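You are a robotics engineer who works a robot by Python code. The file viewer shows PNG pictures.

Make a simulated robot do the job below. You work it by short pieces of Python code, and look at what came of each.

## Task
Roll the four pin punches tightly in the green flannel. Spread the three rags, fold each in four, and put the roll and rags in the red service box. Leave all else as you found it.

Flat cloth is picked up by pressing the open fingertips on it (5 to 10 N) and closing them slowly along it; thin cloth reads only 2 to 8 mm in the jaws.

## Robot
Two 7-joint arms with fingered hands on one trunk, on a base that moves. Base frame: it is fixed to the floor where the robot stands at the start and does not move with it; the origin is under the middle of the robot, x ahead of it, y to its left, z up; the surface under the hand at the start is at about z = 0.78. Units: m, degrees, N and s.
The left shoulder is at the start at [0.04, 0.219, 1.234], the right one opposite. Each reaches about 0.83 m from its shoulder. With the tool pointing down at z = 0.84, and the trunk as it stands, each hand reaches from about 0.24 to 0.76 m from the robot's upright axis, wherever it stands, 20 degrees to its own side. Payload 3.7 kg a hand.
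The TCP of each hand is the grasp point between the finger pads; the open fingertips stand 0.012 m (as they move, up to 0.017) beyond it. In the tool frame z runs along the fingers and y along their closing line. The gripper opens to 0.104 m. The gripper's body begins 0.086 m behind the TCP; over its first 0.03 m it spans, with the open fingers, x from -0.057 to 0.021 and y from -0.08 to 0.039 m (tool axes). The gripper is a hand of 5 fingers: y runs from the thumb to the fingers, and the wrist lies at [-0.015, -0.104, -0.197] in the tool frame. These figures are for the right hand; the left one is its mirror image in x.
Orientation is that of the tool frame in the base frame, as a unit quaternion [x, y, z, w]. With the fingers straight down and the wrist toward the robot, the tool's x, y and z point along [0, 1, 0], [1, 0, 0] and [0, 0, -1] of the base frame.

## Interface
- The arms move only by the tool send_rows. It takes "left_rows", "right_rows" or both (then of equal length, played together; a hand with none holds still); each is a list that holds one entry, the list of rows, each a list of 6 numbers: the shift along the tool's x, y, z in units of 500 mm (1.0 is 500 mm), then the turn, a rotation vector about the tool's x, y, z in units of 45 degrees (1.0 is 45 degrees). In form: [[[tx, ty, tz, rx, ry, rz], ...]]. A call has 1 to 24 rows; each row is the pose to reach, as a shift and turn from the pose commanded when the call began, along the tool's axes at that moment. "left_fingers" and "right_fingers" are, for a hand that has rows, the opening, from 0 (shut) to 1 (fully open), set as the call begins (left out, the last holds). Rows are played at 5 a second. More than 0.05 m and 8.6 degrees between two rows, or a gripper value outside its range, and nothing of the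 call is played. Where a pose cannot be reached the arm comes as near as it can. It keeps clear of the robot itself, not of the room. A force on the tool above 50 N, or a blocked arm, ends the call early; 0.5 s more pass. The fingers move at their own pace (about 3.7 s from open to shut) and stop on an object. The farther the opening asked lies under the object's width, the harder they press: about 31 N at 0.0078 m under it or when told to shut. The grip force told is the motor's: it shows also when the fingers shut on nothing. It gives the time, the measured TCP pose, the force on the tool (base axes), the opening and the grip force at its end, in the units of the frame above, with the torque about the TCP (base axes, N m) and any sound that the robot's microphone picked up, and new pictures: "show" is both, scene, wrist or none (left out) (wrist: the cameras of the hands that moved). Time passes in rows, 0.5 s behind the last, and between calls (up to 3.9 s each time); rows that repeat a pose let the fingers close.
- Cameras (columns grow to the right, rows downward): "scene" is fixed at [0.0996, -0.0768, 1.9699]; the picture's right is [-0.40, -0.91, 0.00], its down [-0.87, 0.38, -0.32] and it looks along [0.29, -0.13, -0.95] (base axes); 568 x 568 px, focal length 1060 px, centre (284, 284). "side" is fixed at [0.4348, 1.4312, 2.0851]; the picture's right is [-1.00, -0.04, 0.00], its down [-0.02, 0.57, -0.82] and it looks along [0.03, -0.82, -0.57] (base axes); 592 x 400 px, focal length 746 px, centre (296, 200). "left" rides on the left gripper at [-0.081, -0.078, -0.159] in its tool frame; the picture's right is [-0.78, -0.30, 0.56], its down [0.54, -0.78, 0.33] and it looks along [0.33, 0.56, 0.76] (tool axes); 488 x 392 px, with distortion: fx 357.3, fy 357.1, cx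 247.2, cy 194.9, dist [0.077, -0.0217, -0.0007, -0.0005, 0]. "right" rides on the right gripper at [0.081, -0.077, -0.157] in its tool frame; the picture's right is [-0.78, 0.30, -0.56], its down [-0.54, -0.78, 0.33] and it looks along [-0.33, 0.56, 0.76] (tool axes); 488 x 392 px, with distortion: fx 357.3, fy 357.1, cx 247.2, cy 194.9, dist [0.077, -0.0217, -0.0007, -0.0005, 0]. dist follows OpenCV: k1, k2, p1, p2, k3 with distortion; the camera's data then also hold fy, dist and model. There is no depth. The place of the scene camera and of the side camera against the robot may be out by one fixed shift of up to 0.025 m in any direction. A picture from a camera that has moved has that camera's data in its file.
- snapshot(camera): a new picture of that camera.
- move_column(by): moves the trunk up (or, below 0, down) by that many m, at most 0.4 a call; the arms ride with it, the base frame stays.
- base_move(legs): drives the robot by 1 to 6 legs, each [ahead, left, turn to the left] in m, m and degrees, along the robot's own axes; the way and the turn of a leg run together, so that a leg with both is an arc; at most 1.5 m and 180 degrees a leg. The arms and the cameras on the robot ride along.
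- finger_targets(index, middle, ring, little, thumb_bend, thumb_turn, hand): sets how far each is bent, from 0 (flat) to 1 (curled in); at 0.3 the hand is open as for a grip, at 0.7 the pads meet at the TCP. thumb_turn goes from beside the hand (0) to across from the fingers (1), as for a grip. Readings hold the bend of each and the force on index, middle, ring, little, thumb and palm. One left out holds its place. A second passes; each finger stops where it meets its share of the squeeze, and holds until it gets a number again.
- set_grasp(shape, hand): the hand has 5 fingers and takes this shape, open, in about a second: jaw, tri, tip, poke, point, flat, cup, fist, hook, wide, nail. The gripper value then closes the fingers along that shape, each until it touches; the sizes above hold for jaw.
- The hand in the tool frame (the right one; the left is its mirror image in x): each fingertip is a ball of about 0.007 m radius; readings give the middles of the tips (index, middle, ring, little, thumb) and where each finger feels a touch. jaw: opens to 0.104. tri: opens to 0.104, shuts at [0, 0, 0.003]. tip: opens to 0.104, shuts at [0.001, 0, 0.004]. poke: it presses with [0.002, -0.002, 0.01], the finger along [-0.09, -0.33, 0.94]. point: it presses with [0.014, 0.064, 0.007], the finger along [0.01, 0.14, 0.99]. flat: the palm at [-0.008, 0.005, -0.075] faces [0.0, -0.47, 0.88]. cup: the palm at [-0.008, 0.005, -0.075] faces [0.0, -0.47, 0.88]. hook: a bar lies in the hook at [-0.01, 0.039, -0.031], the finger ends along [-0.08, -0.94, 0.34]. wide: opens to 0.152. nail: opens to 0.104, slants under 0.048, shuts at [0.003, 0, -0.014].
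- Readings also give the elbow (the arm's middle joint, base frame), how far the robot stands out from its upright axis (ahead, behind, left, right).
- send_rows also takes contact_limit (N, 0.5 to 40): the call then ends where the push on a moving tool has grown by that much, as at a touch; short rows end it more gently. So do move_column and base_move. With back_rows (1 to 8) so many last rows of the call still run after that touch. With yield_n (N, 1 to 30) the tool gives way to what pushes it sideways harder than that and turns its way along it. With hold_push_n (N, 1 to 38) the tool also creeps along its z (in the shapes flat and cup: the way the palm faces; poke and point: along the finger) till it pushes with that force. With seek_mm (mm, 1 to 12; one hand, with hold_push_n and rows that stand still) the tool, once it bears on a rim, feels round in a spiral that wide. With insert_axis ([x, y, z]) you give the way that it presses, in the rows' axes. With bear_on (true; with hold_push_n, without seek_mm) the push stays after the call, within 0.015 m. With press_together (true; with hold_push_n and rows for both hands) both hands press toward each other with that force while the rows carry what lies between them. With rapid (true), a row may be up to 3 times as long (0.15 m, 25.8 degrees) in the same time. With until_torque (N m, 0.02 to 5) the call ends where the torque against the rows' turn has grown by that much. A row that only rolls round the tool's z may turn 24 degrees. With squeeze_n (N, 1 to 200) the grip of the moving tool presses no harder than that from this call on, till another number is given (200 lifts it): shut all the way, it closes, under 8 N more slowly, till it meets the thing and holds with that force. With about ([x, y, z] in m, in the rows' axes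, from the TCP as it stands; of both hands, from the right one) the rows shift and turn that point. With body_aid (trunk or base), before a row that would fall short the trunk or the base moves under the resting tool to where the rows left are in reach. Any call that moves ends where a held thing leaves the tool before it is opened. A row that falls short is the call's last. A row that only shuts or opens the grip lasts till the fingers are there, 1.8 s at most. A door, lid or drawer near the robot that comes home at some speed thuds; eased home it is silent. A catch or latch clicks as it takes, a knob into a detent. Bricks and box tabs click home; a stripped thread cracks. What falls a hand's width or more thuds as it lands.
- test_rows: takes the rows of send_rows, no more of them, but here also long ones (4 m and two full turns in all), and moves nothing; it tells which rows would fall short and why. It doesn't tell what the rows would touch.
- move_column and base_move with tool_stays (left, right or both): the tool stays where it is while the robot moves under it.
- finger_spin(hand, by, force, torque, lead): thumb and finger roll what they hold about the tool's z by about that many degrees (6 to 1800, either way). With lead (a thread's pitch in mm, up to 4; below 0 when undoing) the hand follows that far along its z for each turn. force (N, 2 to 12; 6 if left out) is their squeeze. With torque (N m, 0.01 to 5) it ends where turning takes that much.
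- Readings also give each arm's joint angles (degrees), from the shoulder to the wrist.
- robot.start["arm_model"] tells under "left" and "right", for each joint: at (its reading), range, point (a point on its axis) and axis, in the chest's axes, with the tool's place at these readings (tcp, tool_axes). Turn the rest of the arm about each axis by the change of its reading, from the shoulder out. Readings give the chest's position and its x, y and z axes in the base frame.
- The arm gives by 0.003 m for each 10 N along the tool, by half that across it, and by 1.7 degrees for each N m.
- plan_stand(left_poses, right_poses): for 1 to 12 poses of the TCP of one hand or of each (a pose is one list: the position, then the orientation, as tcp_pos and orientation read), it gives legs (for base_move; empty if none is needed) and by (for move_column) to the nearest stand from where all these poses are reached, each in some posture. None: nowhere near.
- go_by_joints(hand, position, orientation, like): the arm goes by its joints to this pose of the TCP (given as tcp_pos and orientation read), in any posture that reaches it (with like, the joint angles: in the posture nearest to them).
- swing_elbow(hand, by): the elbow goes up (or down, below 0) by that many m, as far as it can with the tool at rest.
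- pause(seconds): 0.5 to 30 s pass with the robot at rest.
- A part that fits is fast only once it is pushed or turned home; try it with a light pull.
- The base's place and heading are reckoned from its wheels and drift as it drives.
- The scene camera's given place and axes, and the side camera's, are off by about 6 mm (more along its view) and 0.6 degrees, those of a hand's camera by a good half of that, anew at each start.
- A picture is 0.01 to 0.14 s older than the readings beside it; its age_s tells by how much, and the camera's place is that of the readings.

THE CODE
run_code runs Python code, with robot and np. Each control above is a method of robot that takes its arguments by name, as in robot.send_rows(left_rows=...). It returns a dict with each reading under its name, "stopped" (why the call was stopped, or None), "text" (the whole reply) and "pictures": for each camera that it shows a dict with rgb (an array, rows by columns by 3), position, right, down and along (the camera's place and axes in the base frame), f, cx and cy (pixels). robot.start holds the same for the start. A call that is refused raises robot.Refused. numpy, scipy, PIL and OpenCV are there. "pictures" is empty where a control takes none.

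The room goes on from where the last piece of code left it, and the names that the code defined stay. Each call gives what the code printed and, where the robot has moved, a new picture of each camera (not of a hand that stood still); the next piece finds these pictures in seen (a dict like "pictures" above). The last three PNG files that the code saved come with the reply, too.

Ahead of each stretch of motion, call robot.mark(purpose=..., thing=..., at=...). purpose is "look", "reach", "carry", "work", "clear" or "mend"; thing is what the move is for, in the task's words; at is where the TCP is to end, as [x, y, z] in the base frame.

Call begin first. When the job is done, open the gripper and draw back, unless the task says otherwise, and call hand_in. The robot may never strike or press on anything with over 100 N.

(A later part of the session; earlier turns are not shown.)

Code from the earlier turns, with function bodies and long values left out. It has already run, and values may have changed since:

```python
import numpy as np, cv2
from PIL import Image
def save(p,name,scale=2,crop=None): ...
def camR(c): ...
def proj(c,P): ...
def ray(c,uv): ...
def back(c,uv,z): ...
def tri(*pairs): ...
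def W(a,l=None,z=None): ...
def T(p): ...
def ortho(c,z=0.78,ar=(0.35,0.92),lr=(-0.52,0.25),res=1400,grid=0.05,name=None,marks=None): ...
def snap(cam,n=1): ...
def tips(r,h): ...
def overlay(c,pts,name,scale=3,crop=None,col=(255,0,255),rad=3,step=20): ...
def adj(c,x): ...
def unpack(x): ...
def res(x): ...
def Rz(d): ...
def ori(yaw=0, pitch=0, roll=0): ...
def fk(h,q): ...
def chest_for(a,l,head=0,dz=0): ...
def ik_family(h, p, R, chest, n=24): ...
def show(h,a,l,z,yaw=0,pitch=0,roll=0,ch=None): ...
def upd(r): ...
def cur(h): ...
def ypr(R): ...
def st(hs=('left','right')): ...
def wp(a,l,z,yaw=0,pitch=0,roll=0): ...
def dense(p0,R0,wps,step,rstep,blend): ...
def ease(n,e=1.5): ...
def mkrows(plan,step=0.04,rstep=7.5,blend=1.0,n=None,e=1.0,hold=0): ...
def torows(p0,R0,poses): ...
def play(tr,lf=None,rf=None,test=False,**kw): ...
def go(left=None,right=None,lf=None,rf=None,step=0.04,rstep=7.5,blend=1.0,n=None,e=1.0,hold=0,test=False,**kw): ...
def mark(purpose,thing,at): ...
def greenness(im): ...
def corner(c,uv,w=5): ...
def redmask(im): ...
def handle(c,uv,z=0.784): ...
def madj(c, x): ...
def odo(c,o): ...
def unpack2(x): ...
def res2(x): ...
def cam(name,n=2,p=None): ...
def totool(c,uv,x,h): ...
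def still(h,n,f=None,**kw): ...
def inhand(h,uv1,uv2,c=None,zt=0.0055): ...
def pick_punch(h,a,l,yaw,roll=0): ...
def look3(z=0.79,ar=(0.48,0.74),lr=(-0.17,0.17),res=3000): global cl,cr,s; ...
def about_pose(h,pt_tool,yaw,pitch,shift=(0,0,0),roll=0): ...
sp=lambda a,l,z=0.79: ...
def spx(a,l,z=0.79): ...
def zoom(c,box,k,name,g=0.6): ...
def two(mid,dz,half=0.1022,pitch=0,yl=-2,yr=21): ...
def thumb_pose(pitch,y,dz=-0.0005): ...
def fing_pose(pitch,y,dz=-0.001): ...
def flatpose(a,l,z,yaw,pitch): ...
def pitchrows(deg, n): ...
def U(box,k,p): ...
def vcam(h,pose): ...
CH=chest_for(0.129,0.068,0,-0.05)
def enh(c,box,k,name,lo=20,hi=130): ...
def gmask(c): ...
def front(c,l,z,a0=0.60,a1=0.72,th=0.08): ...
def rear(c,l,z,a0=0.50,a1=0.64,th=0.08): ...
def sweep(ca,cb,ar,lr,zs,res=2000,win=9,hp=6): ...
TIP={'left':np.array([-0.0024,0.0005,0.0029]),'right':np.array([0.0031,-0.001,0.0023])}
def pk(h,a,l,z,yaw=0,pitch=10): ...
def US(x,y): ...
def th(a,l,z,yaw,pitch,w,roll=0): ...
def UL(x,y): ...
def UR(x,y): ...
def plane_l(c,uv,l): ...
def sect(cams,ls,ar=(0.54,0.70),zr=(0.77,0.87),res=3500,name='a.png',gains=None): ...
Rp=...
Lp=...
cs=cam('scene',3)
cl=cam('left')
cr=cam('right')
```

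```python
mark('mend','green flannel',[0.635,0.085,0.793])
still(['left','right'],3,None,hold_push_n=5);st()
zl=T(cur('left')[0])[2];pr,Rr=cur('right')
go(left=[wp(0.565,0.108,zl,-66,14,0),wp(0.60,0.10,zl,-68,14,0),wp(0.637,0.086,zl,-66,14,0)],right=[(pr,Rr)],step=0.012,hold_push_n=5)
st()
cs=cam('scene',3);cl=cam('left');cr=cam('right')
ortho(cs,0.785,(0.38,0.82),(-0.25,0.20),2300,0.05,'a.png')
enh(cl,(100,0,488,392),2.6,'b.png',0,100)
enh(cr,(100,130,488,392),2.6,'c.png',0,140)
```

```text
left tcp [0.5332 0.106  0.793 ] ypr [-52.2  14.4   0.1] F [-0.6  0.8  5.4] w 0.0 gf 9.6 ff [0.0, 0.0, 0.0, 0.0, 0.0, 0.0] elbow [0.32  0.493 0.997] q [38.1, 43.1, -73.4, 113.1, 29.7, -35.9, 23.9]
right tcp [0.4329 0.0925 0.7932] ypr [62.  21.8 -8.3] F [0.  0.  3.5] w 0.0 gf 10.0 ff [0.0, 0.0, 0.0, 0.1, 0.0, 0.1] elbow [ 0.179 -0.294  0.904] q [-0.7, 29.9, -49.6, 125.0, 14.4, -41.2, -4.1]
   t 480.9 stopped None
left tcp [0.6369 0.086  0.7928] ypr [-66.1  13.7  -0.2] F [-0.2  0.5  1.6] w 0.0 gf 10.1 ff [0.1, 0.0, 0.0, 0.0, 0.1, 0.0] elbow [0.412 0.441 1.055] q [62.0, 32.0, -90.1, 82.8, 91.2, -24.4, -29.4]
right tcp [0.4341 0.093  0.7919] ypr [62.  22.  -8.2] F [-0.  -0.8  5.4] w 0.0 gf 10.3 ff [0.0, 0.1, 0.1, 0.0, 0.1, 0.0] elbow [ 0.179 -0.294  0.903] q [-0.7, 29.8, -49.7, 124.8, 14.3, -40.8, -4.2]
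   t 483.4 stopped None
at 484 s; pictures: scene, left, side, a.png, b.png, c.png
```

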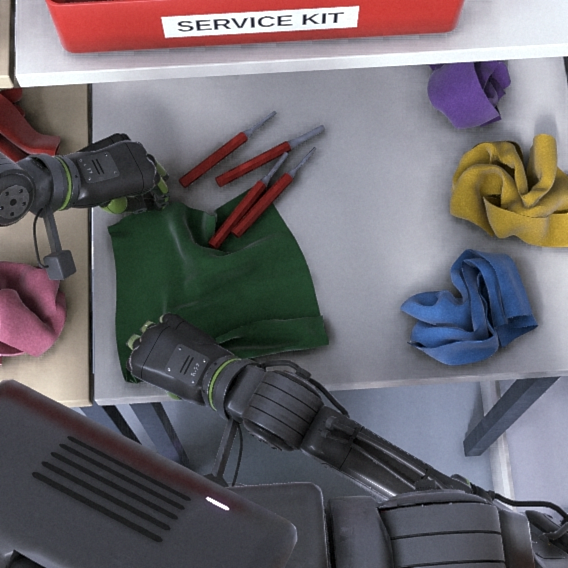

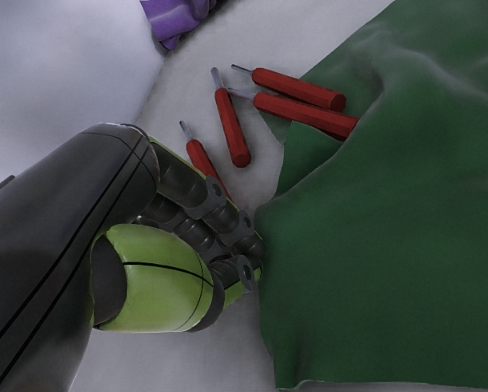

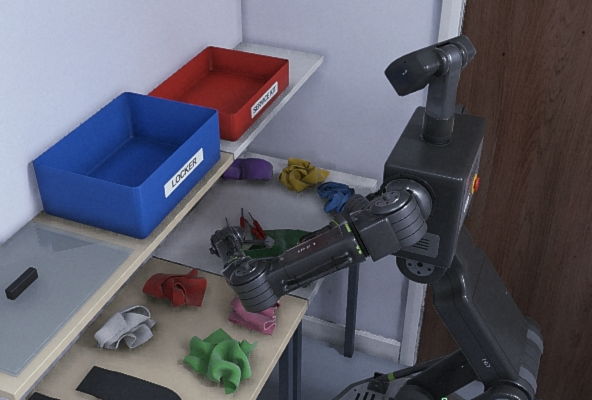

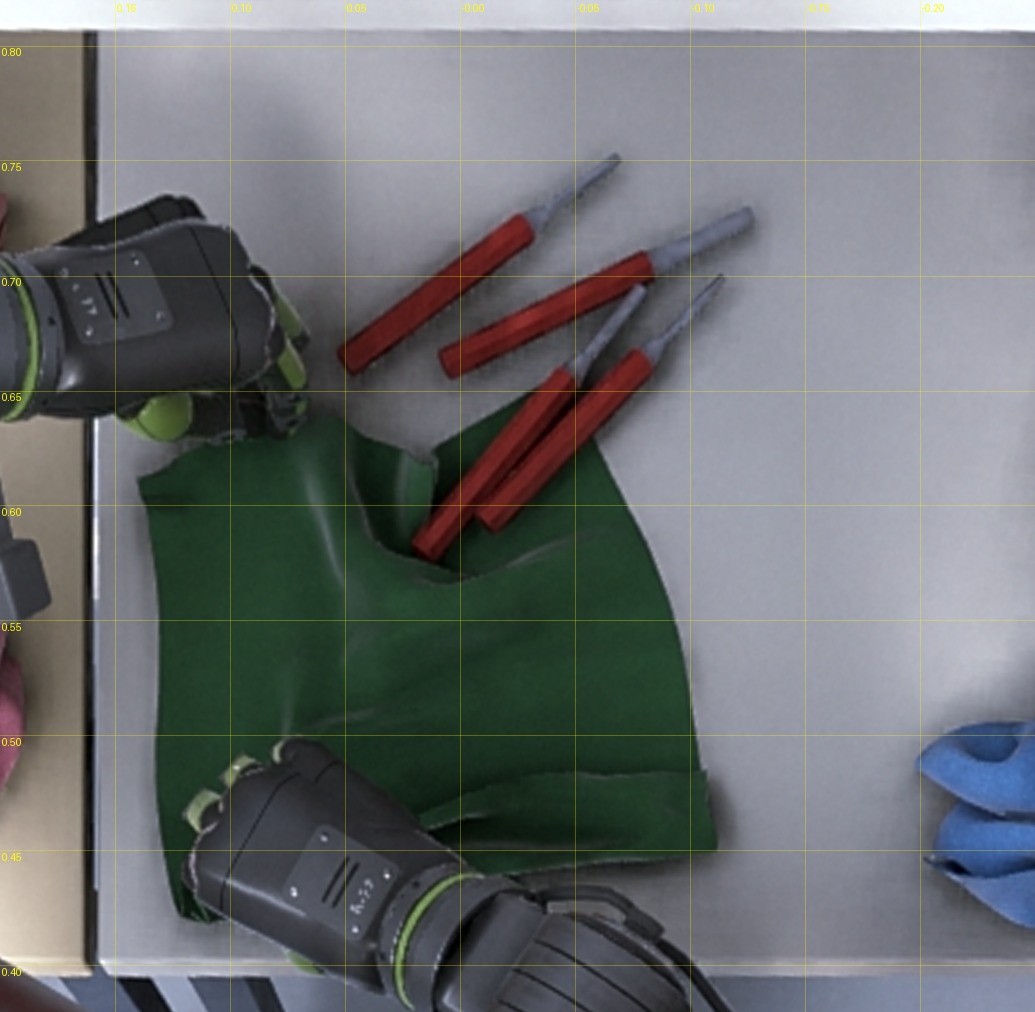

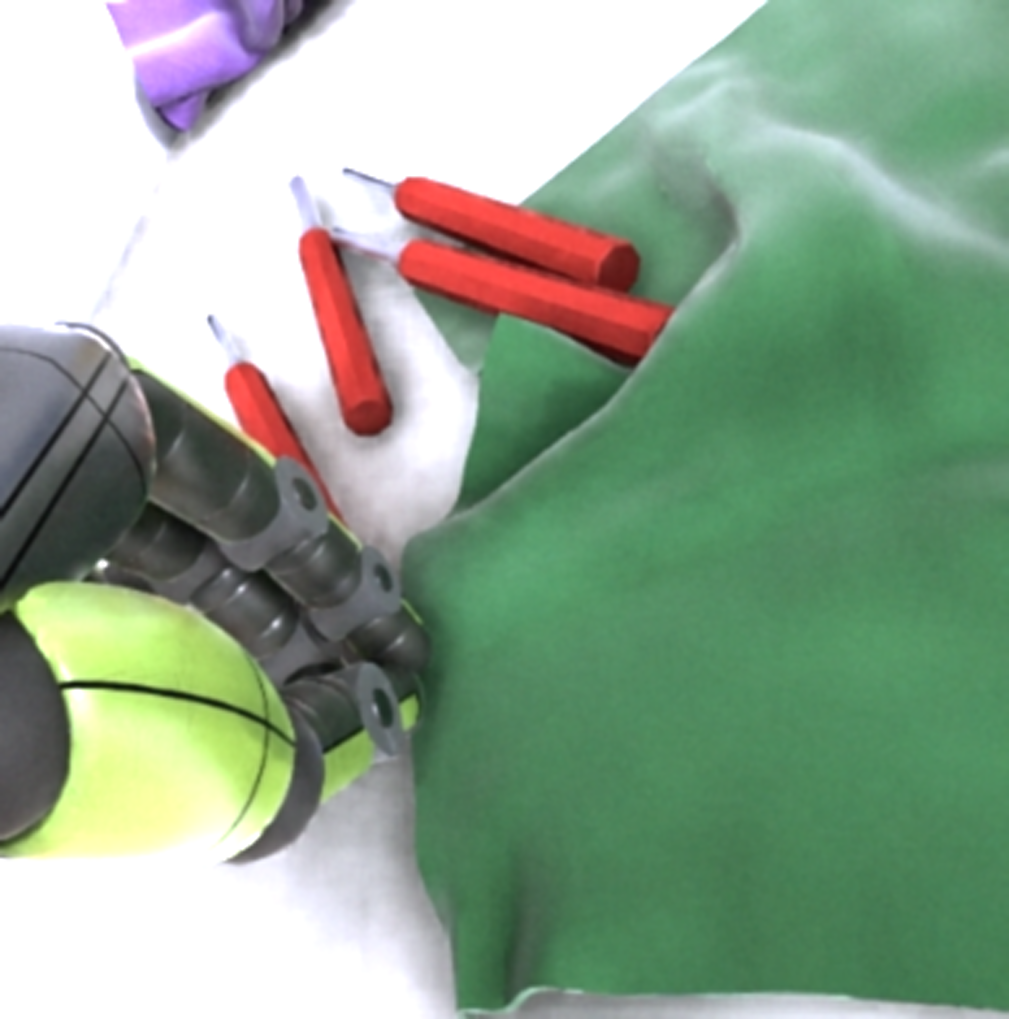

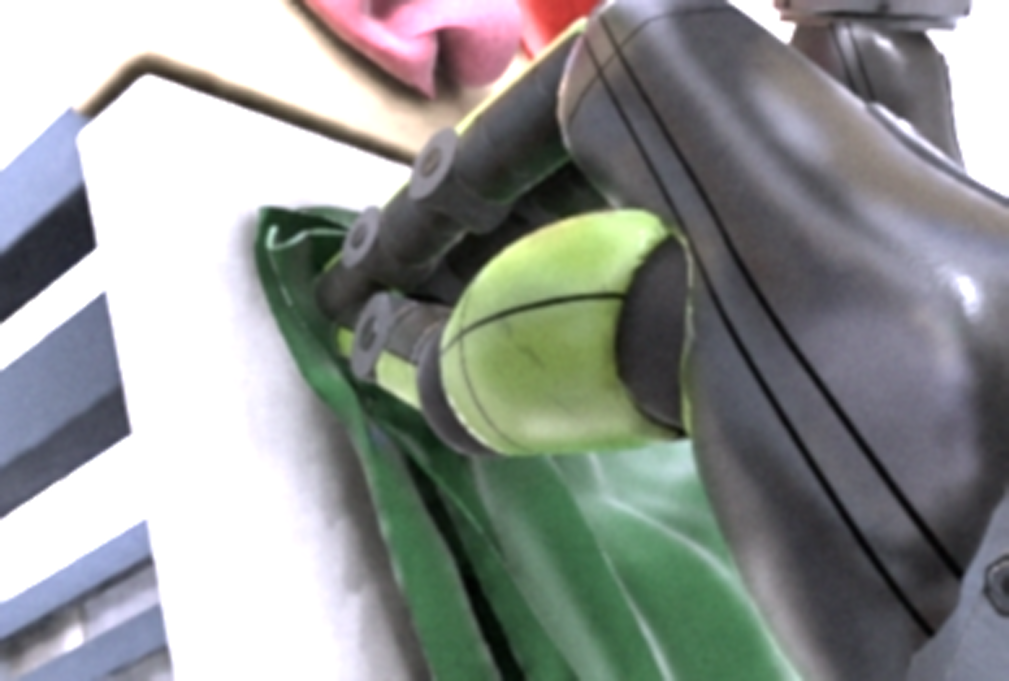

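```python
mark('clear','green flannel',[0.54,-0.06,0.87])
go(left=[wp(0.637,0.09,0.83,-60,13,0),wp(0.56,0.15,0.87,-30,6,0),wp(0.47,0.15,0.87,-15,0,0)],right=[wp(0.432,0.088,0.83,60,20,-6),wp(0.47,0.0,0.87,45,8,0),wp(0.53,-0.08,0.875,30,0,0)],lf=0.25,rf=0.4,step=0.035)
st()
cs=cam('scene',4);cl=cam('left',3);cr=cam('right',3);cd=cam('side',4)
ortho(cs,0.785,(0.38,0.82),(-0.25,0.20),2300,0.05,'a.png')
enh(cl,(200,0,488,392),3,'b.png',0,100)
enh(cr,(0,0,388,392),2.6,'c.png',0,120)
```

```text
left tcp [0.4703 0.1505 0.8697] ypr [-15.1   0.3  -0.2] F [ 0.  -0.4  0.2] w 0.0242 gf 0.0 ff [0.0, 0.0, 0.0, 0.1, 0.0, 0.1] elbow [0.361 0.483 1.028] q [50.2, 41.1, -80.3, 138.2, 21.1, -89.5, 73.2]
right tcp [ 0.5297 -0.0809  0.8728] ypr [30.  -0.3  0. ] F [-0.2  0.5  0. ] w 0.0421 gf 0.0 ff [0.0, 0.0, 0.0, 0.1, 0.0, 0.1] elbow [ 0.261 -0.335  0.946] q [16.8, 37.5, -26.9, 128.8, 36.2, -83.1, 16.8]
   t 486.6 stopped None
at 487 s; pictures: scene, right, left, side, a.png, b.png, c.png
```

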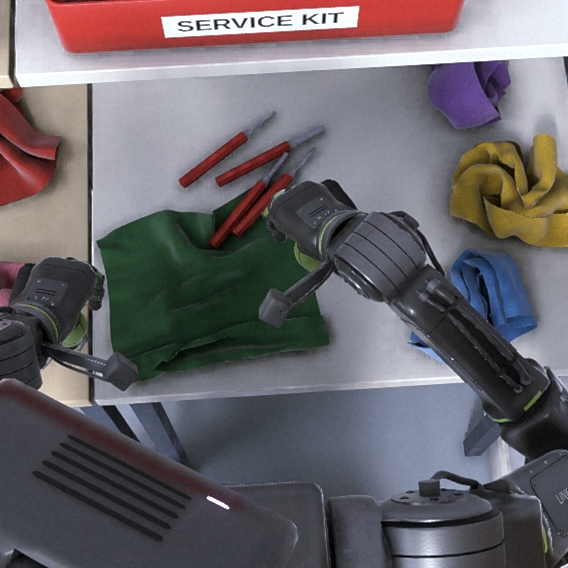

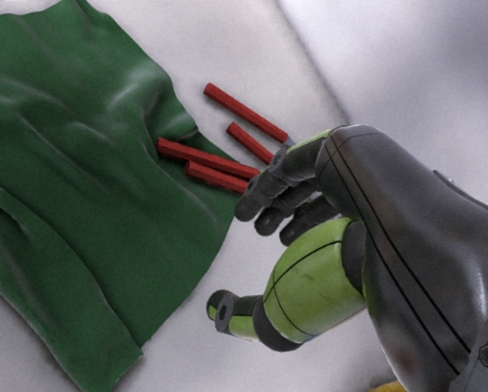

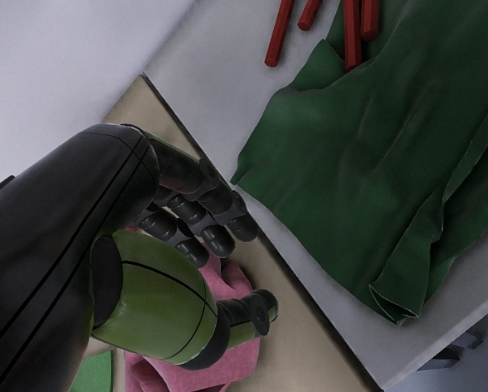

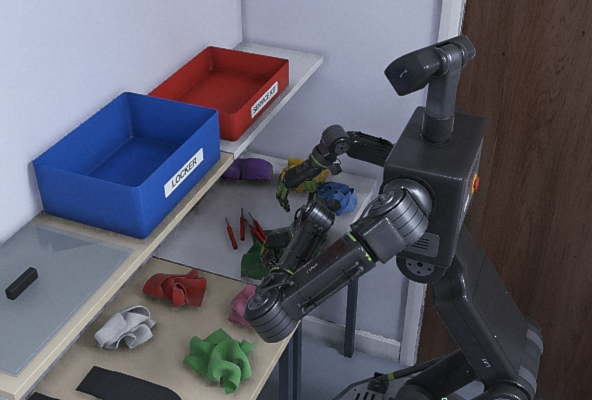

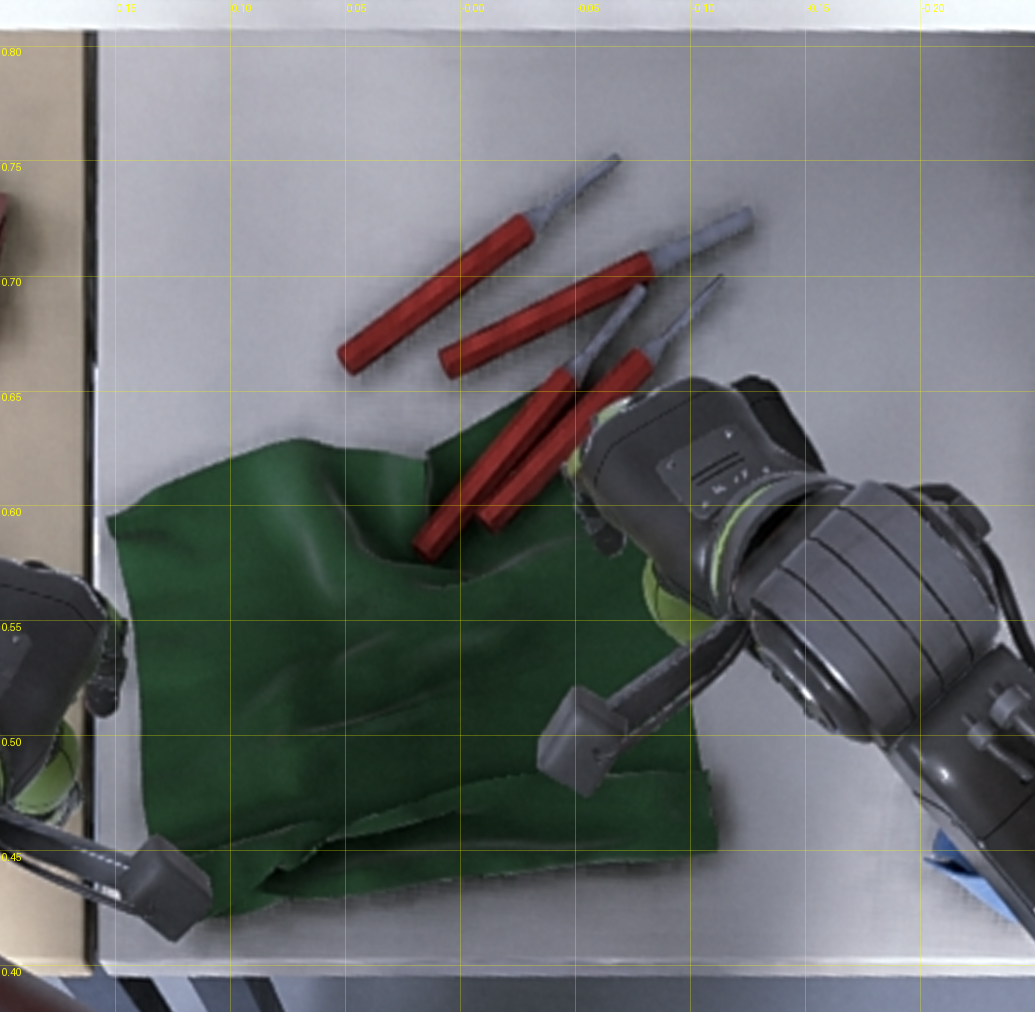

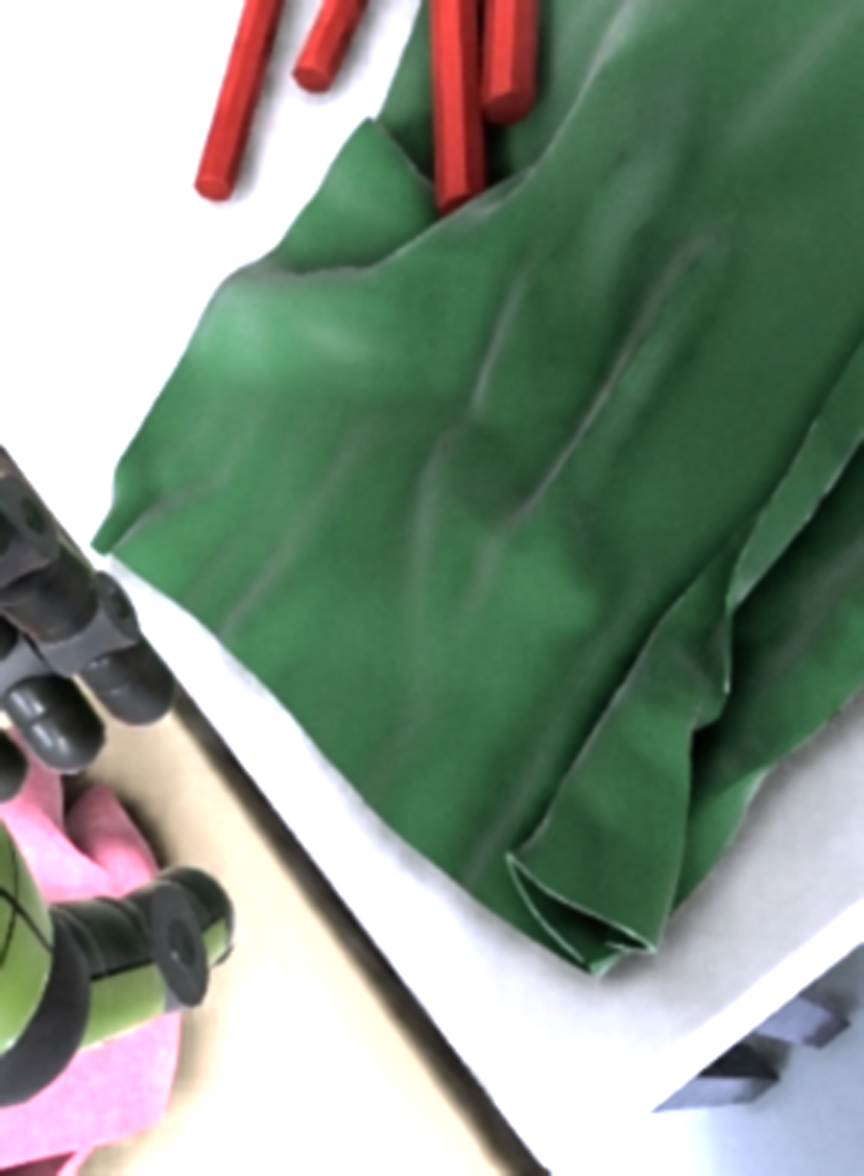

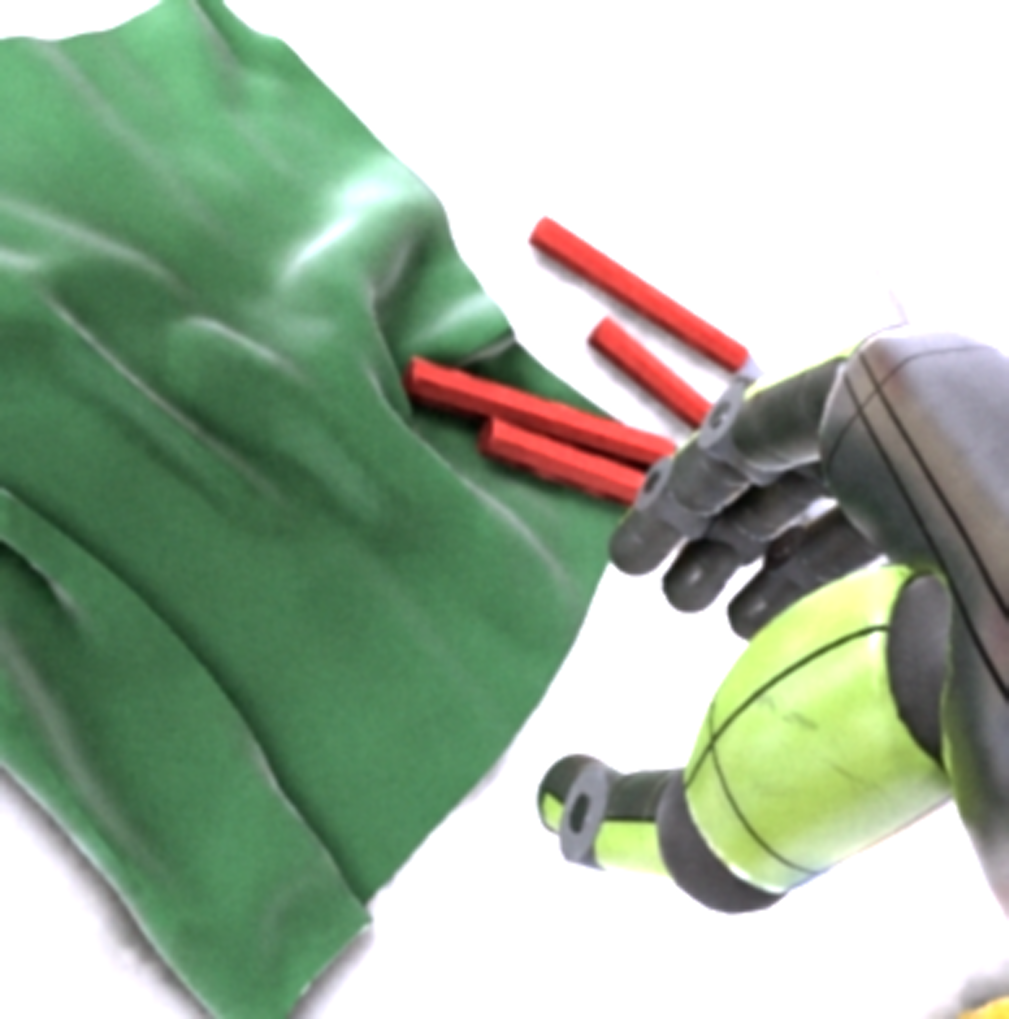

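```python
def UL(x,y): return (200+x/3,y/3)
print('base edge',T(back(cl,UL(470,885),0.779)).round(4),T(back(cl,UL(598,975),0.780)).round(4))
for nm,p in [('front fold',(512,855)),('rear top',(655,950)),('rear bend',(598,975)),('tuck end',(622,940)),('mid',(560,935))]:
    print(nm,[plane_l(cl,UL(*p),l).round(4) for l in (0.128,0.122,0.116)])
for nm,p in [('ff2',(600,720)),('ff3',(700,575)),('peak',(722,718)),('x',(735,600))]:
    print(nm,[T(back(cl,UL(*p),z)).round(4)[:2] for z in (0.785,0.795,0.805)])
for z,nm in ((0.785,'a.png'),(0.797,'b.png')):
    A=ortho(cl,z,(0.40,0.52),(-0.03,0.16),5000,0.01,'t1.png');B=ortho(cs,z,(0.40,0.52),(-0.03,0.16),5000,0.01,'t2.png')
    im=np.vstack([np.array(Image.open('t1.png')),np.array(Image.open('t2.png'))]).astype(np.float32)/255
    Image.fromarray((np.clip(im*2.2,0,1)**0.85*255).astype(np.uint8)).save(nm)
for q in [(0.692,0.011),(0.683,-0.037),(0.59,0.007),(0.628,-0.046)]:
    uv=proj(cs,W(q[0],q[1],0.786)[None])[0];print(handle(cs,uv,0.786))
```

```text
base edge [0.4486 0.1318 0.779 ] [0.4196 0.124  0.78  ]
front fold [array([0.4649, 0.128 , 0.7201]), array([0.4507, 0.122 , 0.7677]), array([0.4365, 0.116 , 0.8152])]
rear top [array([0.4454, 0.128 , 0.6125]), array([0.4343, 0.122 , 0.677 ]), array([0.4232, 0.116 , 0.7415])]
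rear bend [array([0.4248, 0.128 , 0.7516]), array([0.417 , 0.122 , 0.7942]), array([0.4091, 0.116 , 0.8367])]
tuck end [array([0.4435, 0.128 , 0.6654]), array([0.4327, 0.122 , 0.7216]), array([0.4219, 0.116 , 0.7777])]
mid [array([0.4352, 0.128 , 0.754 ]), array([0.4257, 0.122 , 0.7962]), array([0.4162, 0.116 , 0.8384])]
ff2 [array([0.4538, 0.0869]), array([0.4505, 0.0871]), array([0.4471, 0.0872])]
ff3 [array([0.462 , 0.0515]), array([0.4584, 0.0531]), array([0.4547, 0.0548])]
peak [array([0.4385, 0.0709]), array([0.4358, 0.0717]), array([0.4331, 0.0725])]
x [array([0.4536, 0.0514]), array([0.4502, 0.0531]), array([0.4469, 0.0547])]
{'c': array([0.6915, 0.0105]), 'ang': np.float64(127.1), 'len': np.float64(0.099), 'wid': np.float64(0.013)}
{'c': array([ 0.6827, -0.0377]), 'ang': np.float64(116.3), 'len': np.float64(0.0989), 'wid': np.float64(0.013)}
{'c': array([ 0.6238, -0.0303]), 'ang': np.float64(132.2), 'len': np.float64(0.1266), 'wid': np.float64(0.0298)}
{'c': array([ 0.6238, -0.0303]), 'ang': np.float64(132.2), 'len': np.float64(0.1266), 'wid': np.float64(0.0298)}
at 487 s; pictures: t1.png, t2.png, b.png
```

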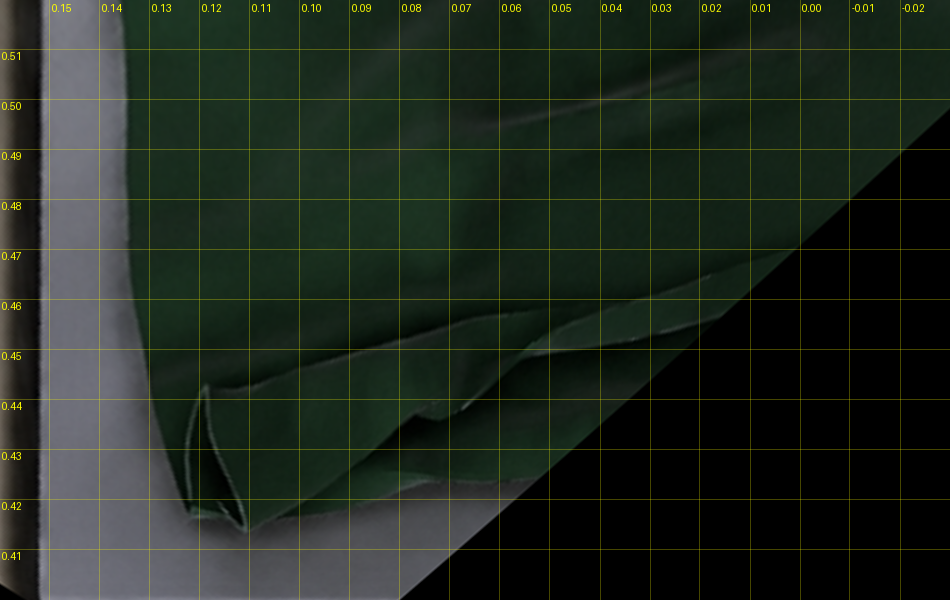

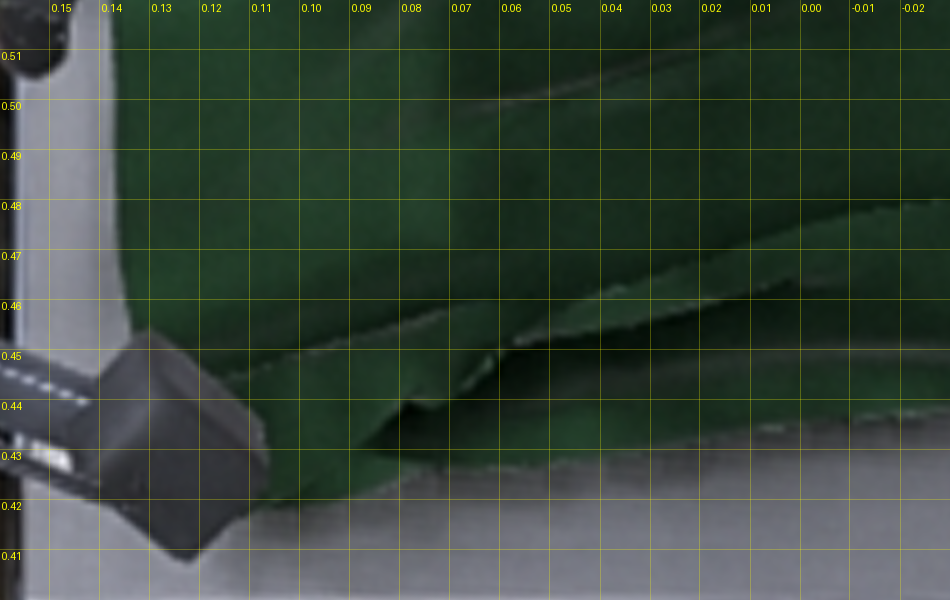

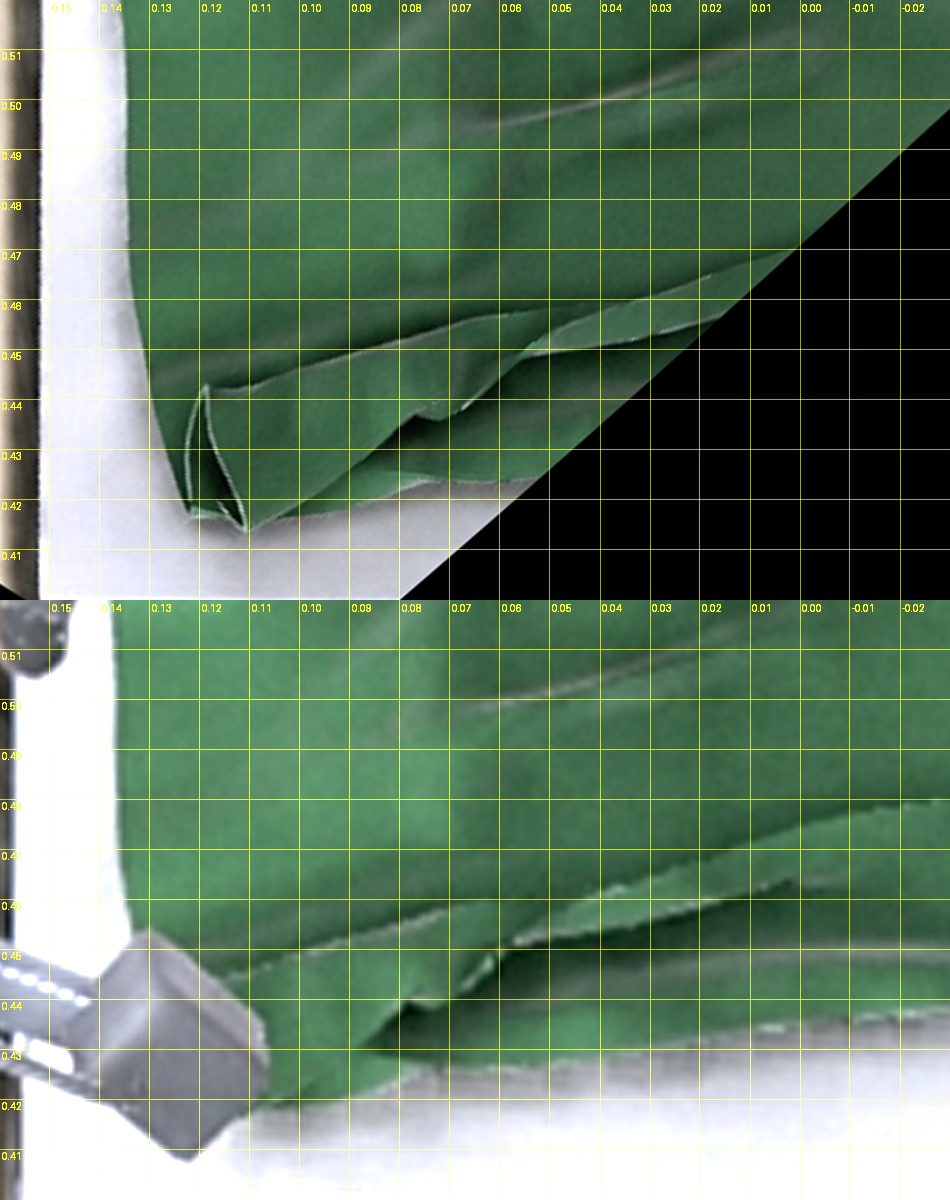

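```python
def pk2(h,a,l,z,yaw,pitch,roll):
    R=ori(yaw,pitch,roll);return (W(a,l,z)-R@TIP[h],R)
print(TIP)
for ypr_ in [(-80,22,-22),(-70,22,-20),(-60,20,-20)]:
    p,R=pk2('left',0.436,0.109,0.7895,*ypr_)
    print(ypr_,'finger',T(R@np.array([0.09,-0.33,0.94])).round(2),'cam',T(p+R@np.array([-0.081,-0.078,-0.159])).round(3),'knuckle',T(p+R@np.array([-0.02,0.04,-0.09])).round(3),'little',T(p+R@np.array([0.058,-0.01,-0.04])).round(3),'thumb',T(p+R@np.array([0,-0.055,-0.05])).round(3))
    show('left',*T(p),*ypr_,CH)
p,R=wp(0.415,0.028,0.808,7,-20,0);print('right cam',T(p+R@np.array([0.081,-0.077,-0.157])).round(3))
show('right',0.415,0.028,0.808,7,-20,0,CH);show('right',0.695,0.005,0.79,37,0,0,CH)
```

```text
{'left': array([-0.0024,  0.0005,  0.0029]), 'right': array([ 0.0031, -0.001 ,  0.0023])}
(-80, 22, -22) finger [-0.26 -0.08 -0.96] cam [0.4   0.245 0.927] knuckle [0.455 0.11  0.89 ] little [0.504 0.137 0.801] thumb [0.446 0.181 0.813]
left (np.float64(0.4390643632542057), np.float64(0.11069187886119027), np.float64(0.7909721493692323), -80, 22, -22)
    0 [   3.    0.   -0.  100.   65. -104.  -59.] [0.208 0.288 0.869] [0.497 0.287 0.916]
    15 [  4.  11. -11. 100.  74. -93. -55.] [0.212 0.345 0.874] [0.497 0.287 0.916]
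    30 [  8.  22. -22. 100.  84. -82. -53.] [0.227 0.398 0.891] [0.497 0.287 0.916]
    45 [ 13.  31. -34. 100.  93. -70. -52.] [0.249 0.443 0.919] [0.497 0.287 0.916]
    60 [ 22.  40. -50. 100. 103. -58. -54.] [0.278 0.478 0.954] [0.497 0.287 0.916]
    75 [ 35.  45. -69. 100. 115. -47. -59.] [0.311 0.5   0.995] [0.497 0.287 0.916]
    90 [ 51.  47. -90. 100. 131. -37. -69.] [0.347 0.507 1.039] [0.497 0.287 0.916]
(-70, 22, -20) finger [-0.21 -0.12 -0.97] cam [0.371 0.234 0.926] knuckle [0.451 0.113 0.891] little [0.497 0.149 0.804] thumb [0.431 0.182 0.814]
left (np.float64(0.43864875805008857), np.float64(0.11121654287447384), np.float64(0.7910782960678243), -70, 22, -20)
    0 [ -3.   0.   1. 108.  62. -96. -56.] [0.17  0.288 0.866] [0.459 0.294 0.919]
    15 [ -3.  12.  -9. 108.  71. -84. -51.] [0.175 0.349 0.872] [0.459 0.294 0.919]
    30 [  0.  23. -19. 108.  78. -72. -48.] [0.189 0.405 0.889] [0.459 0.294 0.919]
    45 [  6.  33. -31. 108.  86. -60. -46.] [0.213 0.454 0.917] [0.459 0.294 0.919]
    60 [ 15.  43. -46. 108.  94. -47. -46.] [0.245 0.492 0.953] [0.459 0.294 0.919]
    75 [ 29.  49. -66. 108. 105. -35. -49.] [0.283 0.516 0.994] [0.459 0.294 0.919]
    90 [ 47.  52. -89. 108. 122. -24. -59.] [0.323 0.525 1.039] [0.459 0.294 0.919]
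(-60, 20, -20) finger [-0.2  -0.12 -0.97] cam [0.352 0.217 0.931] knuckle [0.452 0.112 0.891] little [0.49  0.159 0.804] thumb [0.419 0.179 0.816]
left (np.float64(0.43825151818205327), np.float64(0.11159449752557969), np.float64(0.7911184092392358), -60, 20, -20)
    0 [ -9.  -0.   1. 114.  58. -88. -50.] [0.141 0.288 0.867] [0.429 0.291 0.925]
    15 [ -8.  12.  -8. 114.  65. -77. -43.] [0.146 0.351 0.873] [0.429 0.291 0.925]
    30 [ -5.  24. -18. 114.  71. -65. -38.] [0.163 0.41  0.891] [0.429 0.291 0.925]
    45 [  1.  35. -30. 114.  76. -52. -34.] [0.19  0.461 0.918] [0.429 0.291 0.925]
    60 [ 10.  44. -45. 114.  81. -40. -30.] [0.225 0.5   0.954] [0.429 0.291 0.925]
    75 [ 25.  51. -65. 114.  86. -27. -28.] [0.266 0.525 0.995] [0.429 0.291 0.925]
    90 [ 45.  54. -89. 114.  94. -14. -28.] [0.311 0.533 1.04 ] [0.429 0.291 0.925]
right cam [0.387 0.106 0.982]
right (0.415, 0.028, 0.808, 7, -20, 0)
    0 [   1.   -1.  -36.  126.   -9. -112.   25.] [ 0.189 -0.135  0.868] [0.386 0.009 1.029]
    15 [   9.    9.  -45.  126.    3. -113.   40.] [ 0.232 -0.188  0.876] [0.386 0.009 1.029]
    30 [  19.   18.  -55.  126.   14. -111.   54.] [ 0.28  -0.231  0.898] [0.386 0.009 1.029]
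    45 [  31.   24.  -67.  126.   24. -106.   68.] [ 0.329 -0.262  0.934] [0.386 0.009 1.029]
    60 [  45.   28.  -80.  126.   33. -100.   81.] [ 0.375 -0.28   0.981] [0.386 0.009 1.029]
    75 [ 59.  28. -95. 126.  40. -91.  92.] [ 0.416 -0.283  1.036] [0.386 0.009 1.029]
    90 [  73.   25. -109.  126.   45.  -82.  102.] [ 0.449 -0.27   1.095] [0.386 0.009 1.029]
right (0.695, 0.005, 0.79, 37, 0, 0)
    0 [ 29.  -5.  -9.  78.  16. -74. -27.] [ 0.34  -0.12   0.919] [ 0.621 -0.07   0.987]
    15 [ 31.   4. -21.  78.  25. -71. -17.] [ 0.35  -0.164  0.924] [ 0.621 -0.07   0.987]
    30 [ 35.  12. -33.  78.  33. -66.  -8.] [ 0.364 -0.205  0.94 ] [ 0.621 -0.07   0.987]
    45 [ 42.  19. -47.  78.  40. -60.   1.] [ 0.381 -0.238  0.966] [ 0.621 -0.07   0.987]
    60 [ 49.  24. -62.  78.  47. -53.   9.] [ 0.4   -0.263  0.999] [ 0.621 -0.07   0.987]
    75 [ 59.  27. -78.  78.  53. -46.  18.] [ 0.42  -0.278  1.038] [ 0.621 -0.07   0.987]
    90 [ 69.  28. -94.  78.  58. -38.  26.] [ 0.439 -0.281  1.08 ] [ 0.621 -0.07   0.987]
at 487 s; pictures: none, as the robot has not moved
```

```python
mark('reach','green flannel',[0.437,0.107,0.79])
upd(robot.set_grasp(shape='poke',hand='left'))
YL=(-70,22,-20)
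go(left=[pk2('left',0.475,0.12,0.84,-45,14,-12),pk2('left',0.476,0.108,0.808,*YL),pk2('left',0.474,0.108,0.7925,*YL)+(0.008,)],
   right=[wp(0.512,0.0,0.835,28,-2,0),wp(0.512,0.012,0.808,28,-3,0),wp(0.512,0.012,0.7915,28,-3,0)+(0.008,)],rf=0.2,step=0.03)
still('right',3,None,hold_push_n=5);st()
cl=cam('left',3);cr=cam('right',3)
enh(cl,(100,100,488,392),2.6,'b.png',0,100)
enh(cr,(0,0,388,392),2.6,'c.png',0,120)
```

```text
left tcp [0.476  0.1107 0.7936] ypr [-69.9  21.6 -20.2] F [-0.2  0.3  0.3] w 0.0 gf 0.2 ff [0.0, 0.0, 0.1, 0.0, 0.0, 0.1] elbow [0.436 0.456 1.16 ] q [87.9, 33.5, -143.4, 100.5, 47.9, 25.9, 38.2]
right tcp [0.5127 0.0133 0.7903] ypr [28.2 -2.3  0.1] F [0.4 0.1 4.9] w 0.0218 gf 0.0 ff [0.0, 0.1, 0.1, 0.0, 0.0, 0.0] elbow [ 0.258 -0.262  0.902] q [14.4, 23.3, -42.8, 119.2, 15.0, -79.6, 23.2]
   t 492.1 stopped None
at 492 s; pictures: scene, right, left, side, b.png, c.png
```

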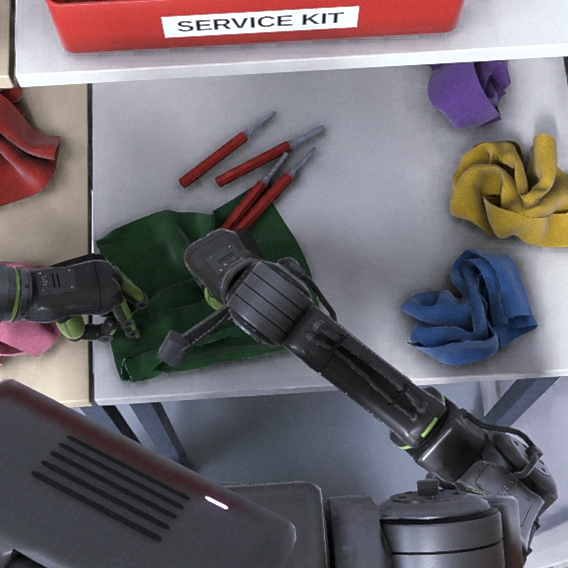

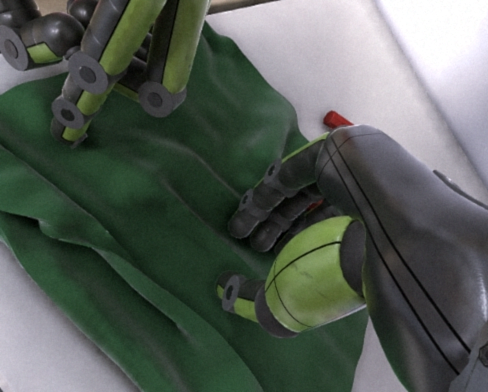

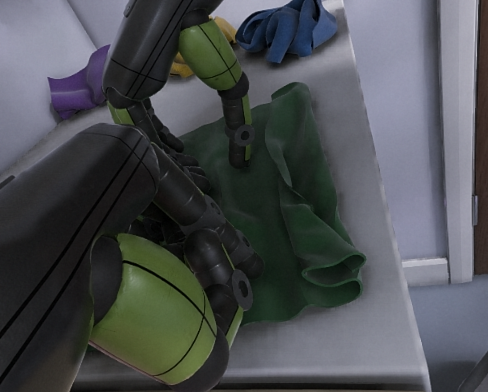

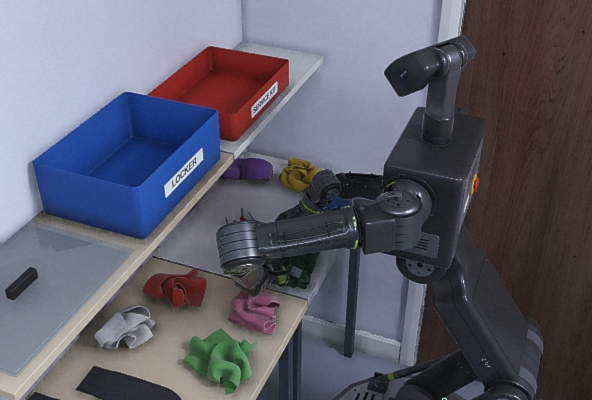

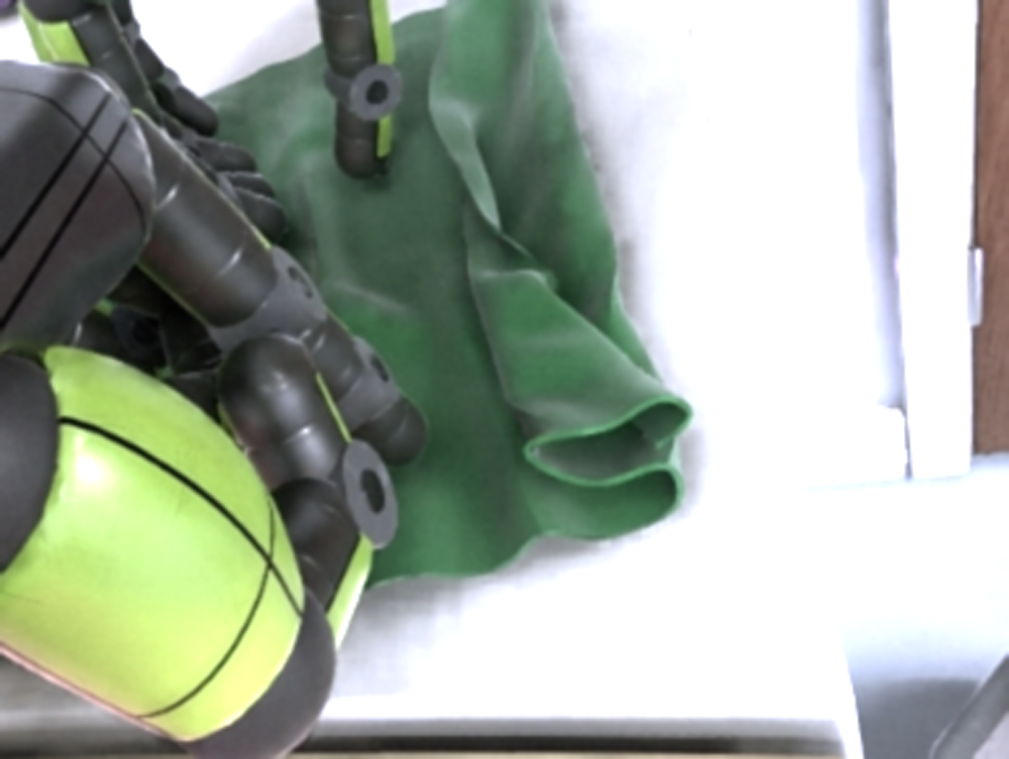

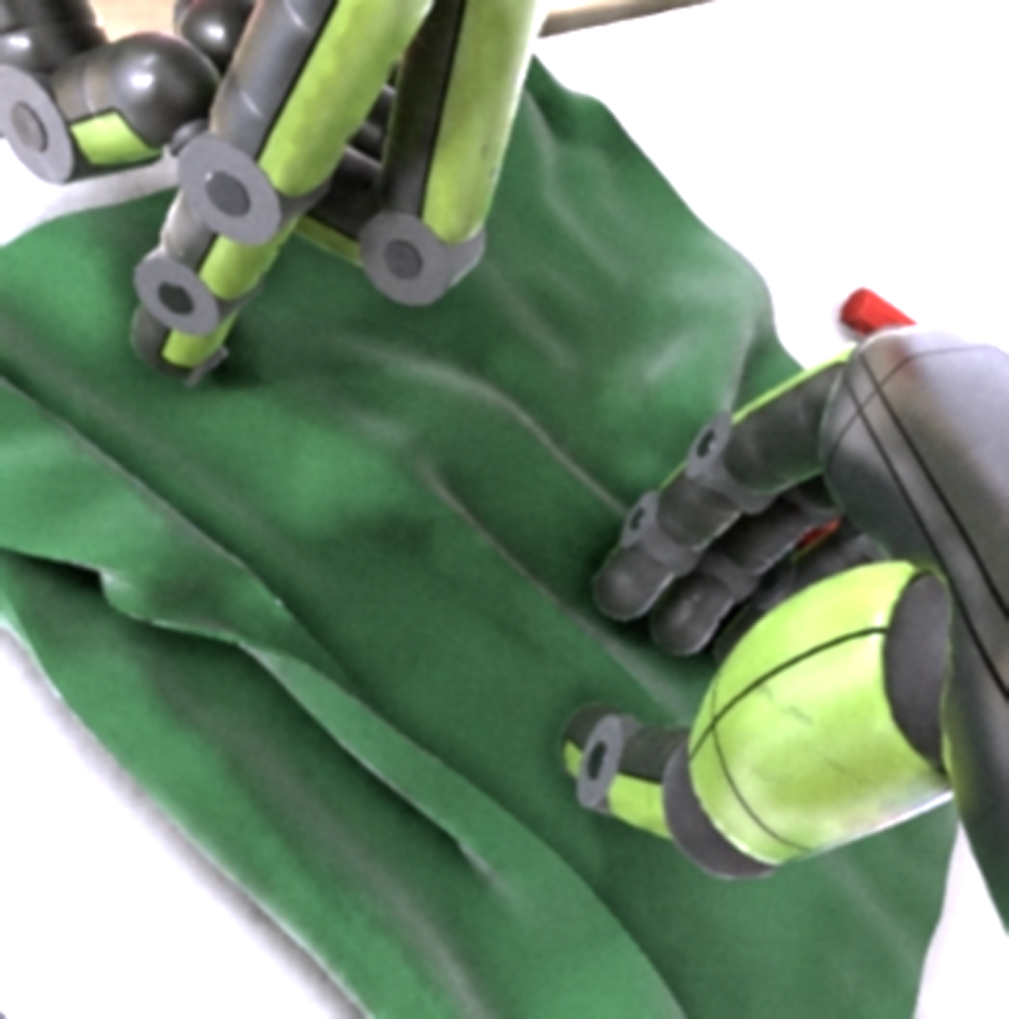

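```python
mark('work','green flannel',[0.439,0.11,0.791])
go(left=[pk2('left',0.440,0.107,0.7918,*YL)],step=0.007)
still('left',3,None,hold_push_n=3.5);st('left')
mark('reach','pin punch',[0.695,0.005,0.79])
go(right=[wp(0.52,0.012,0.83,28,-2,0),wp(0.62,0.0,0.85,34,0,0),wp(0.695,0.005,0.825,37,0,0)],rf=0.19,step=0.035)
st()
cl=cam('left',3);cr=cam('right',3);cs=cam('scene',3)
enh(cl,(100,50,488,392),2.6,'b.png',0,100)
enh(cr,(0,60,388,392),2.6,'c.png',0,160)
m=redmask(cr['rgb']);n,lab,stt,cen=cv2.connectedComponentsWithStats(m)
for k in range(1,n):
    if stt[k,4]>150:
        vs,us=np.nonzero(lab==k);i=np.argmin((us-cen[k][0])**2+(vs-cen[k][1])**2);print(k,stt[k],handle(cr,(us[i],vs[i]),0.7855))
```

```text
left tcp [0.4421 0.1088 0.7905] ypr [-70.1  22.4 -20. ] F [-0.1  0.2  1.4] w 0.0 gf 0.1 ff [0.1, 0.0, 0.0, 0.1, 0.1, 0.0] elbow [0.411 0.485 1.134] q [81.3, 40.3, -135.8, 106.3, 40.7, 18.8, 37.7]
   t 494.9 stopped None
left tcp [0.4422 0.1091 0.7904] ypr [-70.1  22.4 -20. ] F [-0.1  0.1  1.3] w 0.0 gf 0.0 ff [0.0, 0.0, 0.1, 0.0, 0.0, 0.1] elbow [0.41  0.486 1.133] q [81.3, 40.5, -135.7, 106.6, 40.7, 18.5, 37.4]
right tcp [0.695  0.0048 0.8217] ypr [36.9 -0.5 -0.3] F [-0.1  0.3  0.1] w 0.0208 gf 0.1 ff [0.1, 0.0, 0.0, 0.1, 0.1, 0.0] elbow [ 0.378 -0.223  0.958] q [39.5, 15.8, -37.7, 82.3, 36.2, -69.1, -2.1]
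   t 497.2 stopped None
3 [ 122  211  128   69 2484] {'c': array([0.6862, 0.017 ]), 'ang': np.float64(128.4), 'len': np.float64(0.0833), 'wid': np.float64(0.0135)}
4 [ 152  280  133  112 3666] {'c': array([ 0.6819, -0.0368]), 'ang': np.float64(116.6), 'len': np.float64(0.0997), 'wid': np.float64(0.0128)}
5 [   0  350  197   42 6132] {'c': array([ 0.6211, -0.0174]), 'ang': np.float64(-39.1), 'len': np.float64(0.0907), 'wid': np.float64(0.0124)}
at 497 s; pictures: scene, right, left, side, b.png, c.png
```

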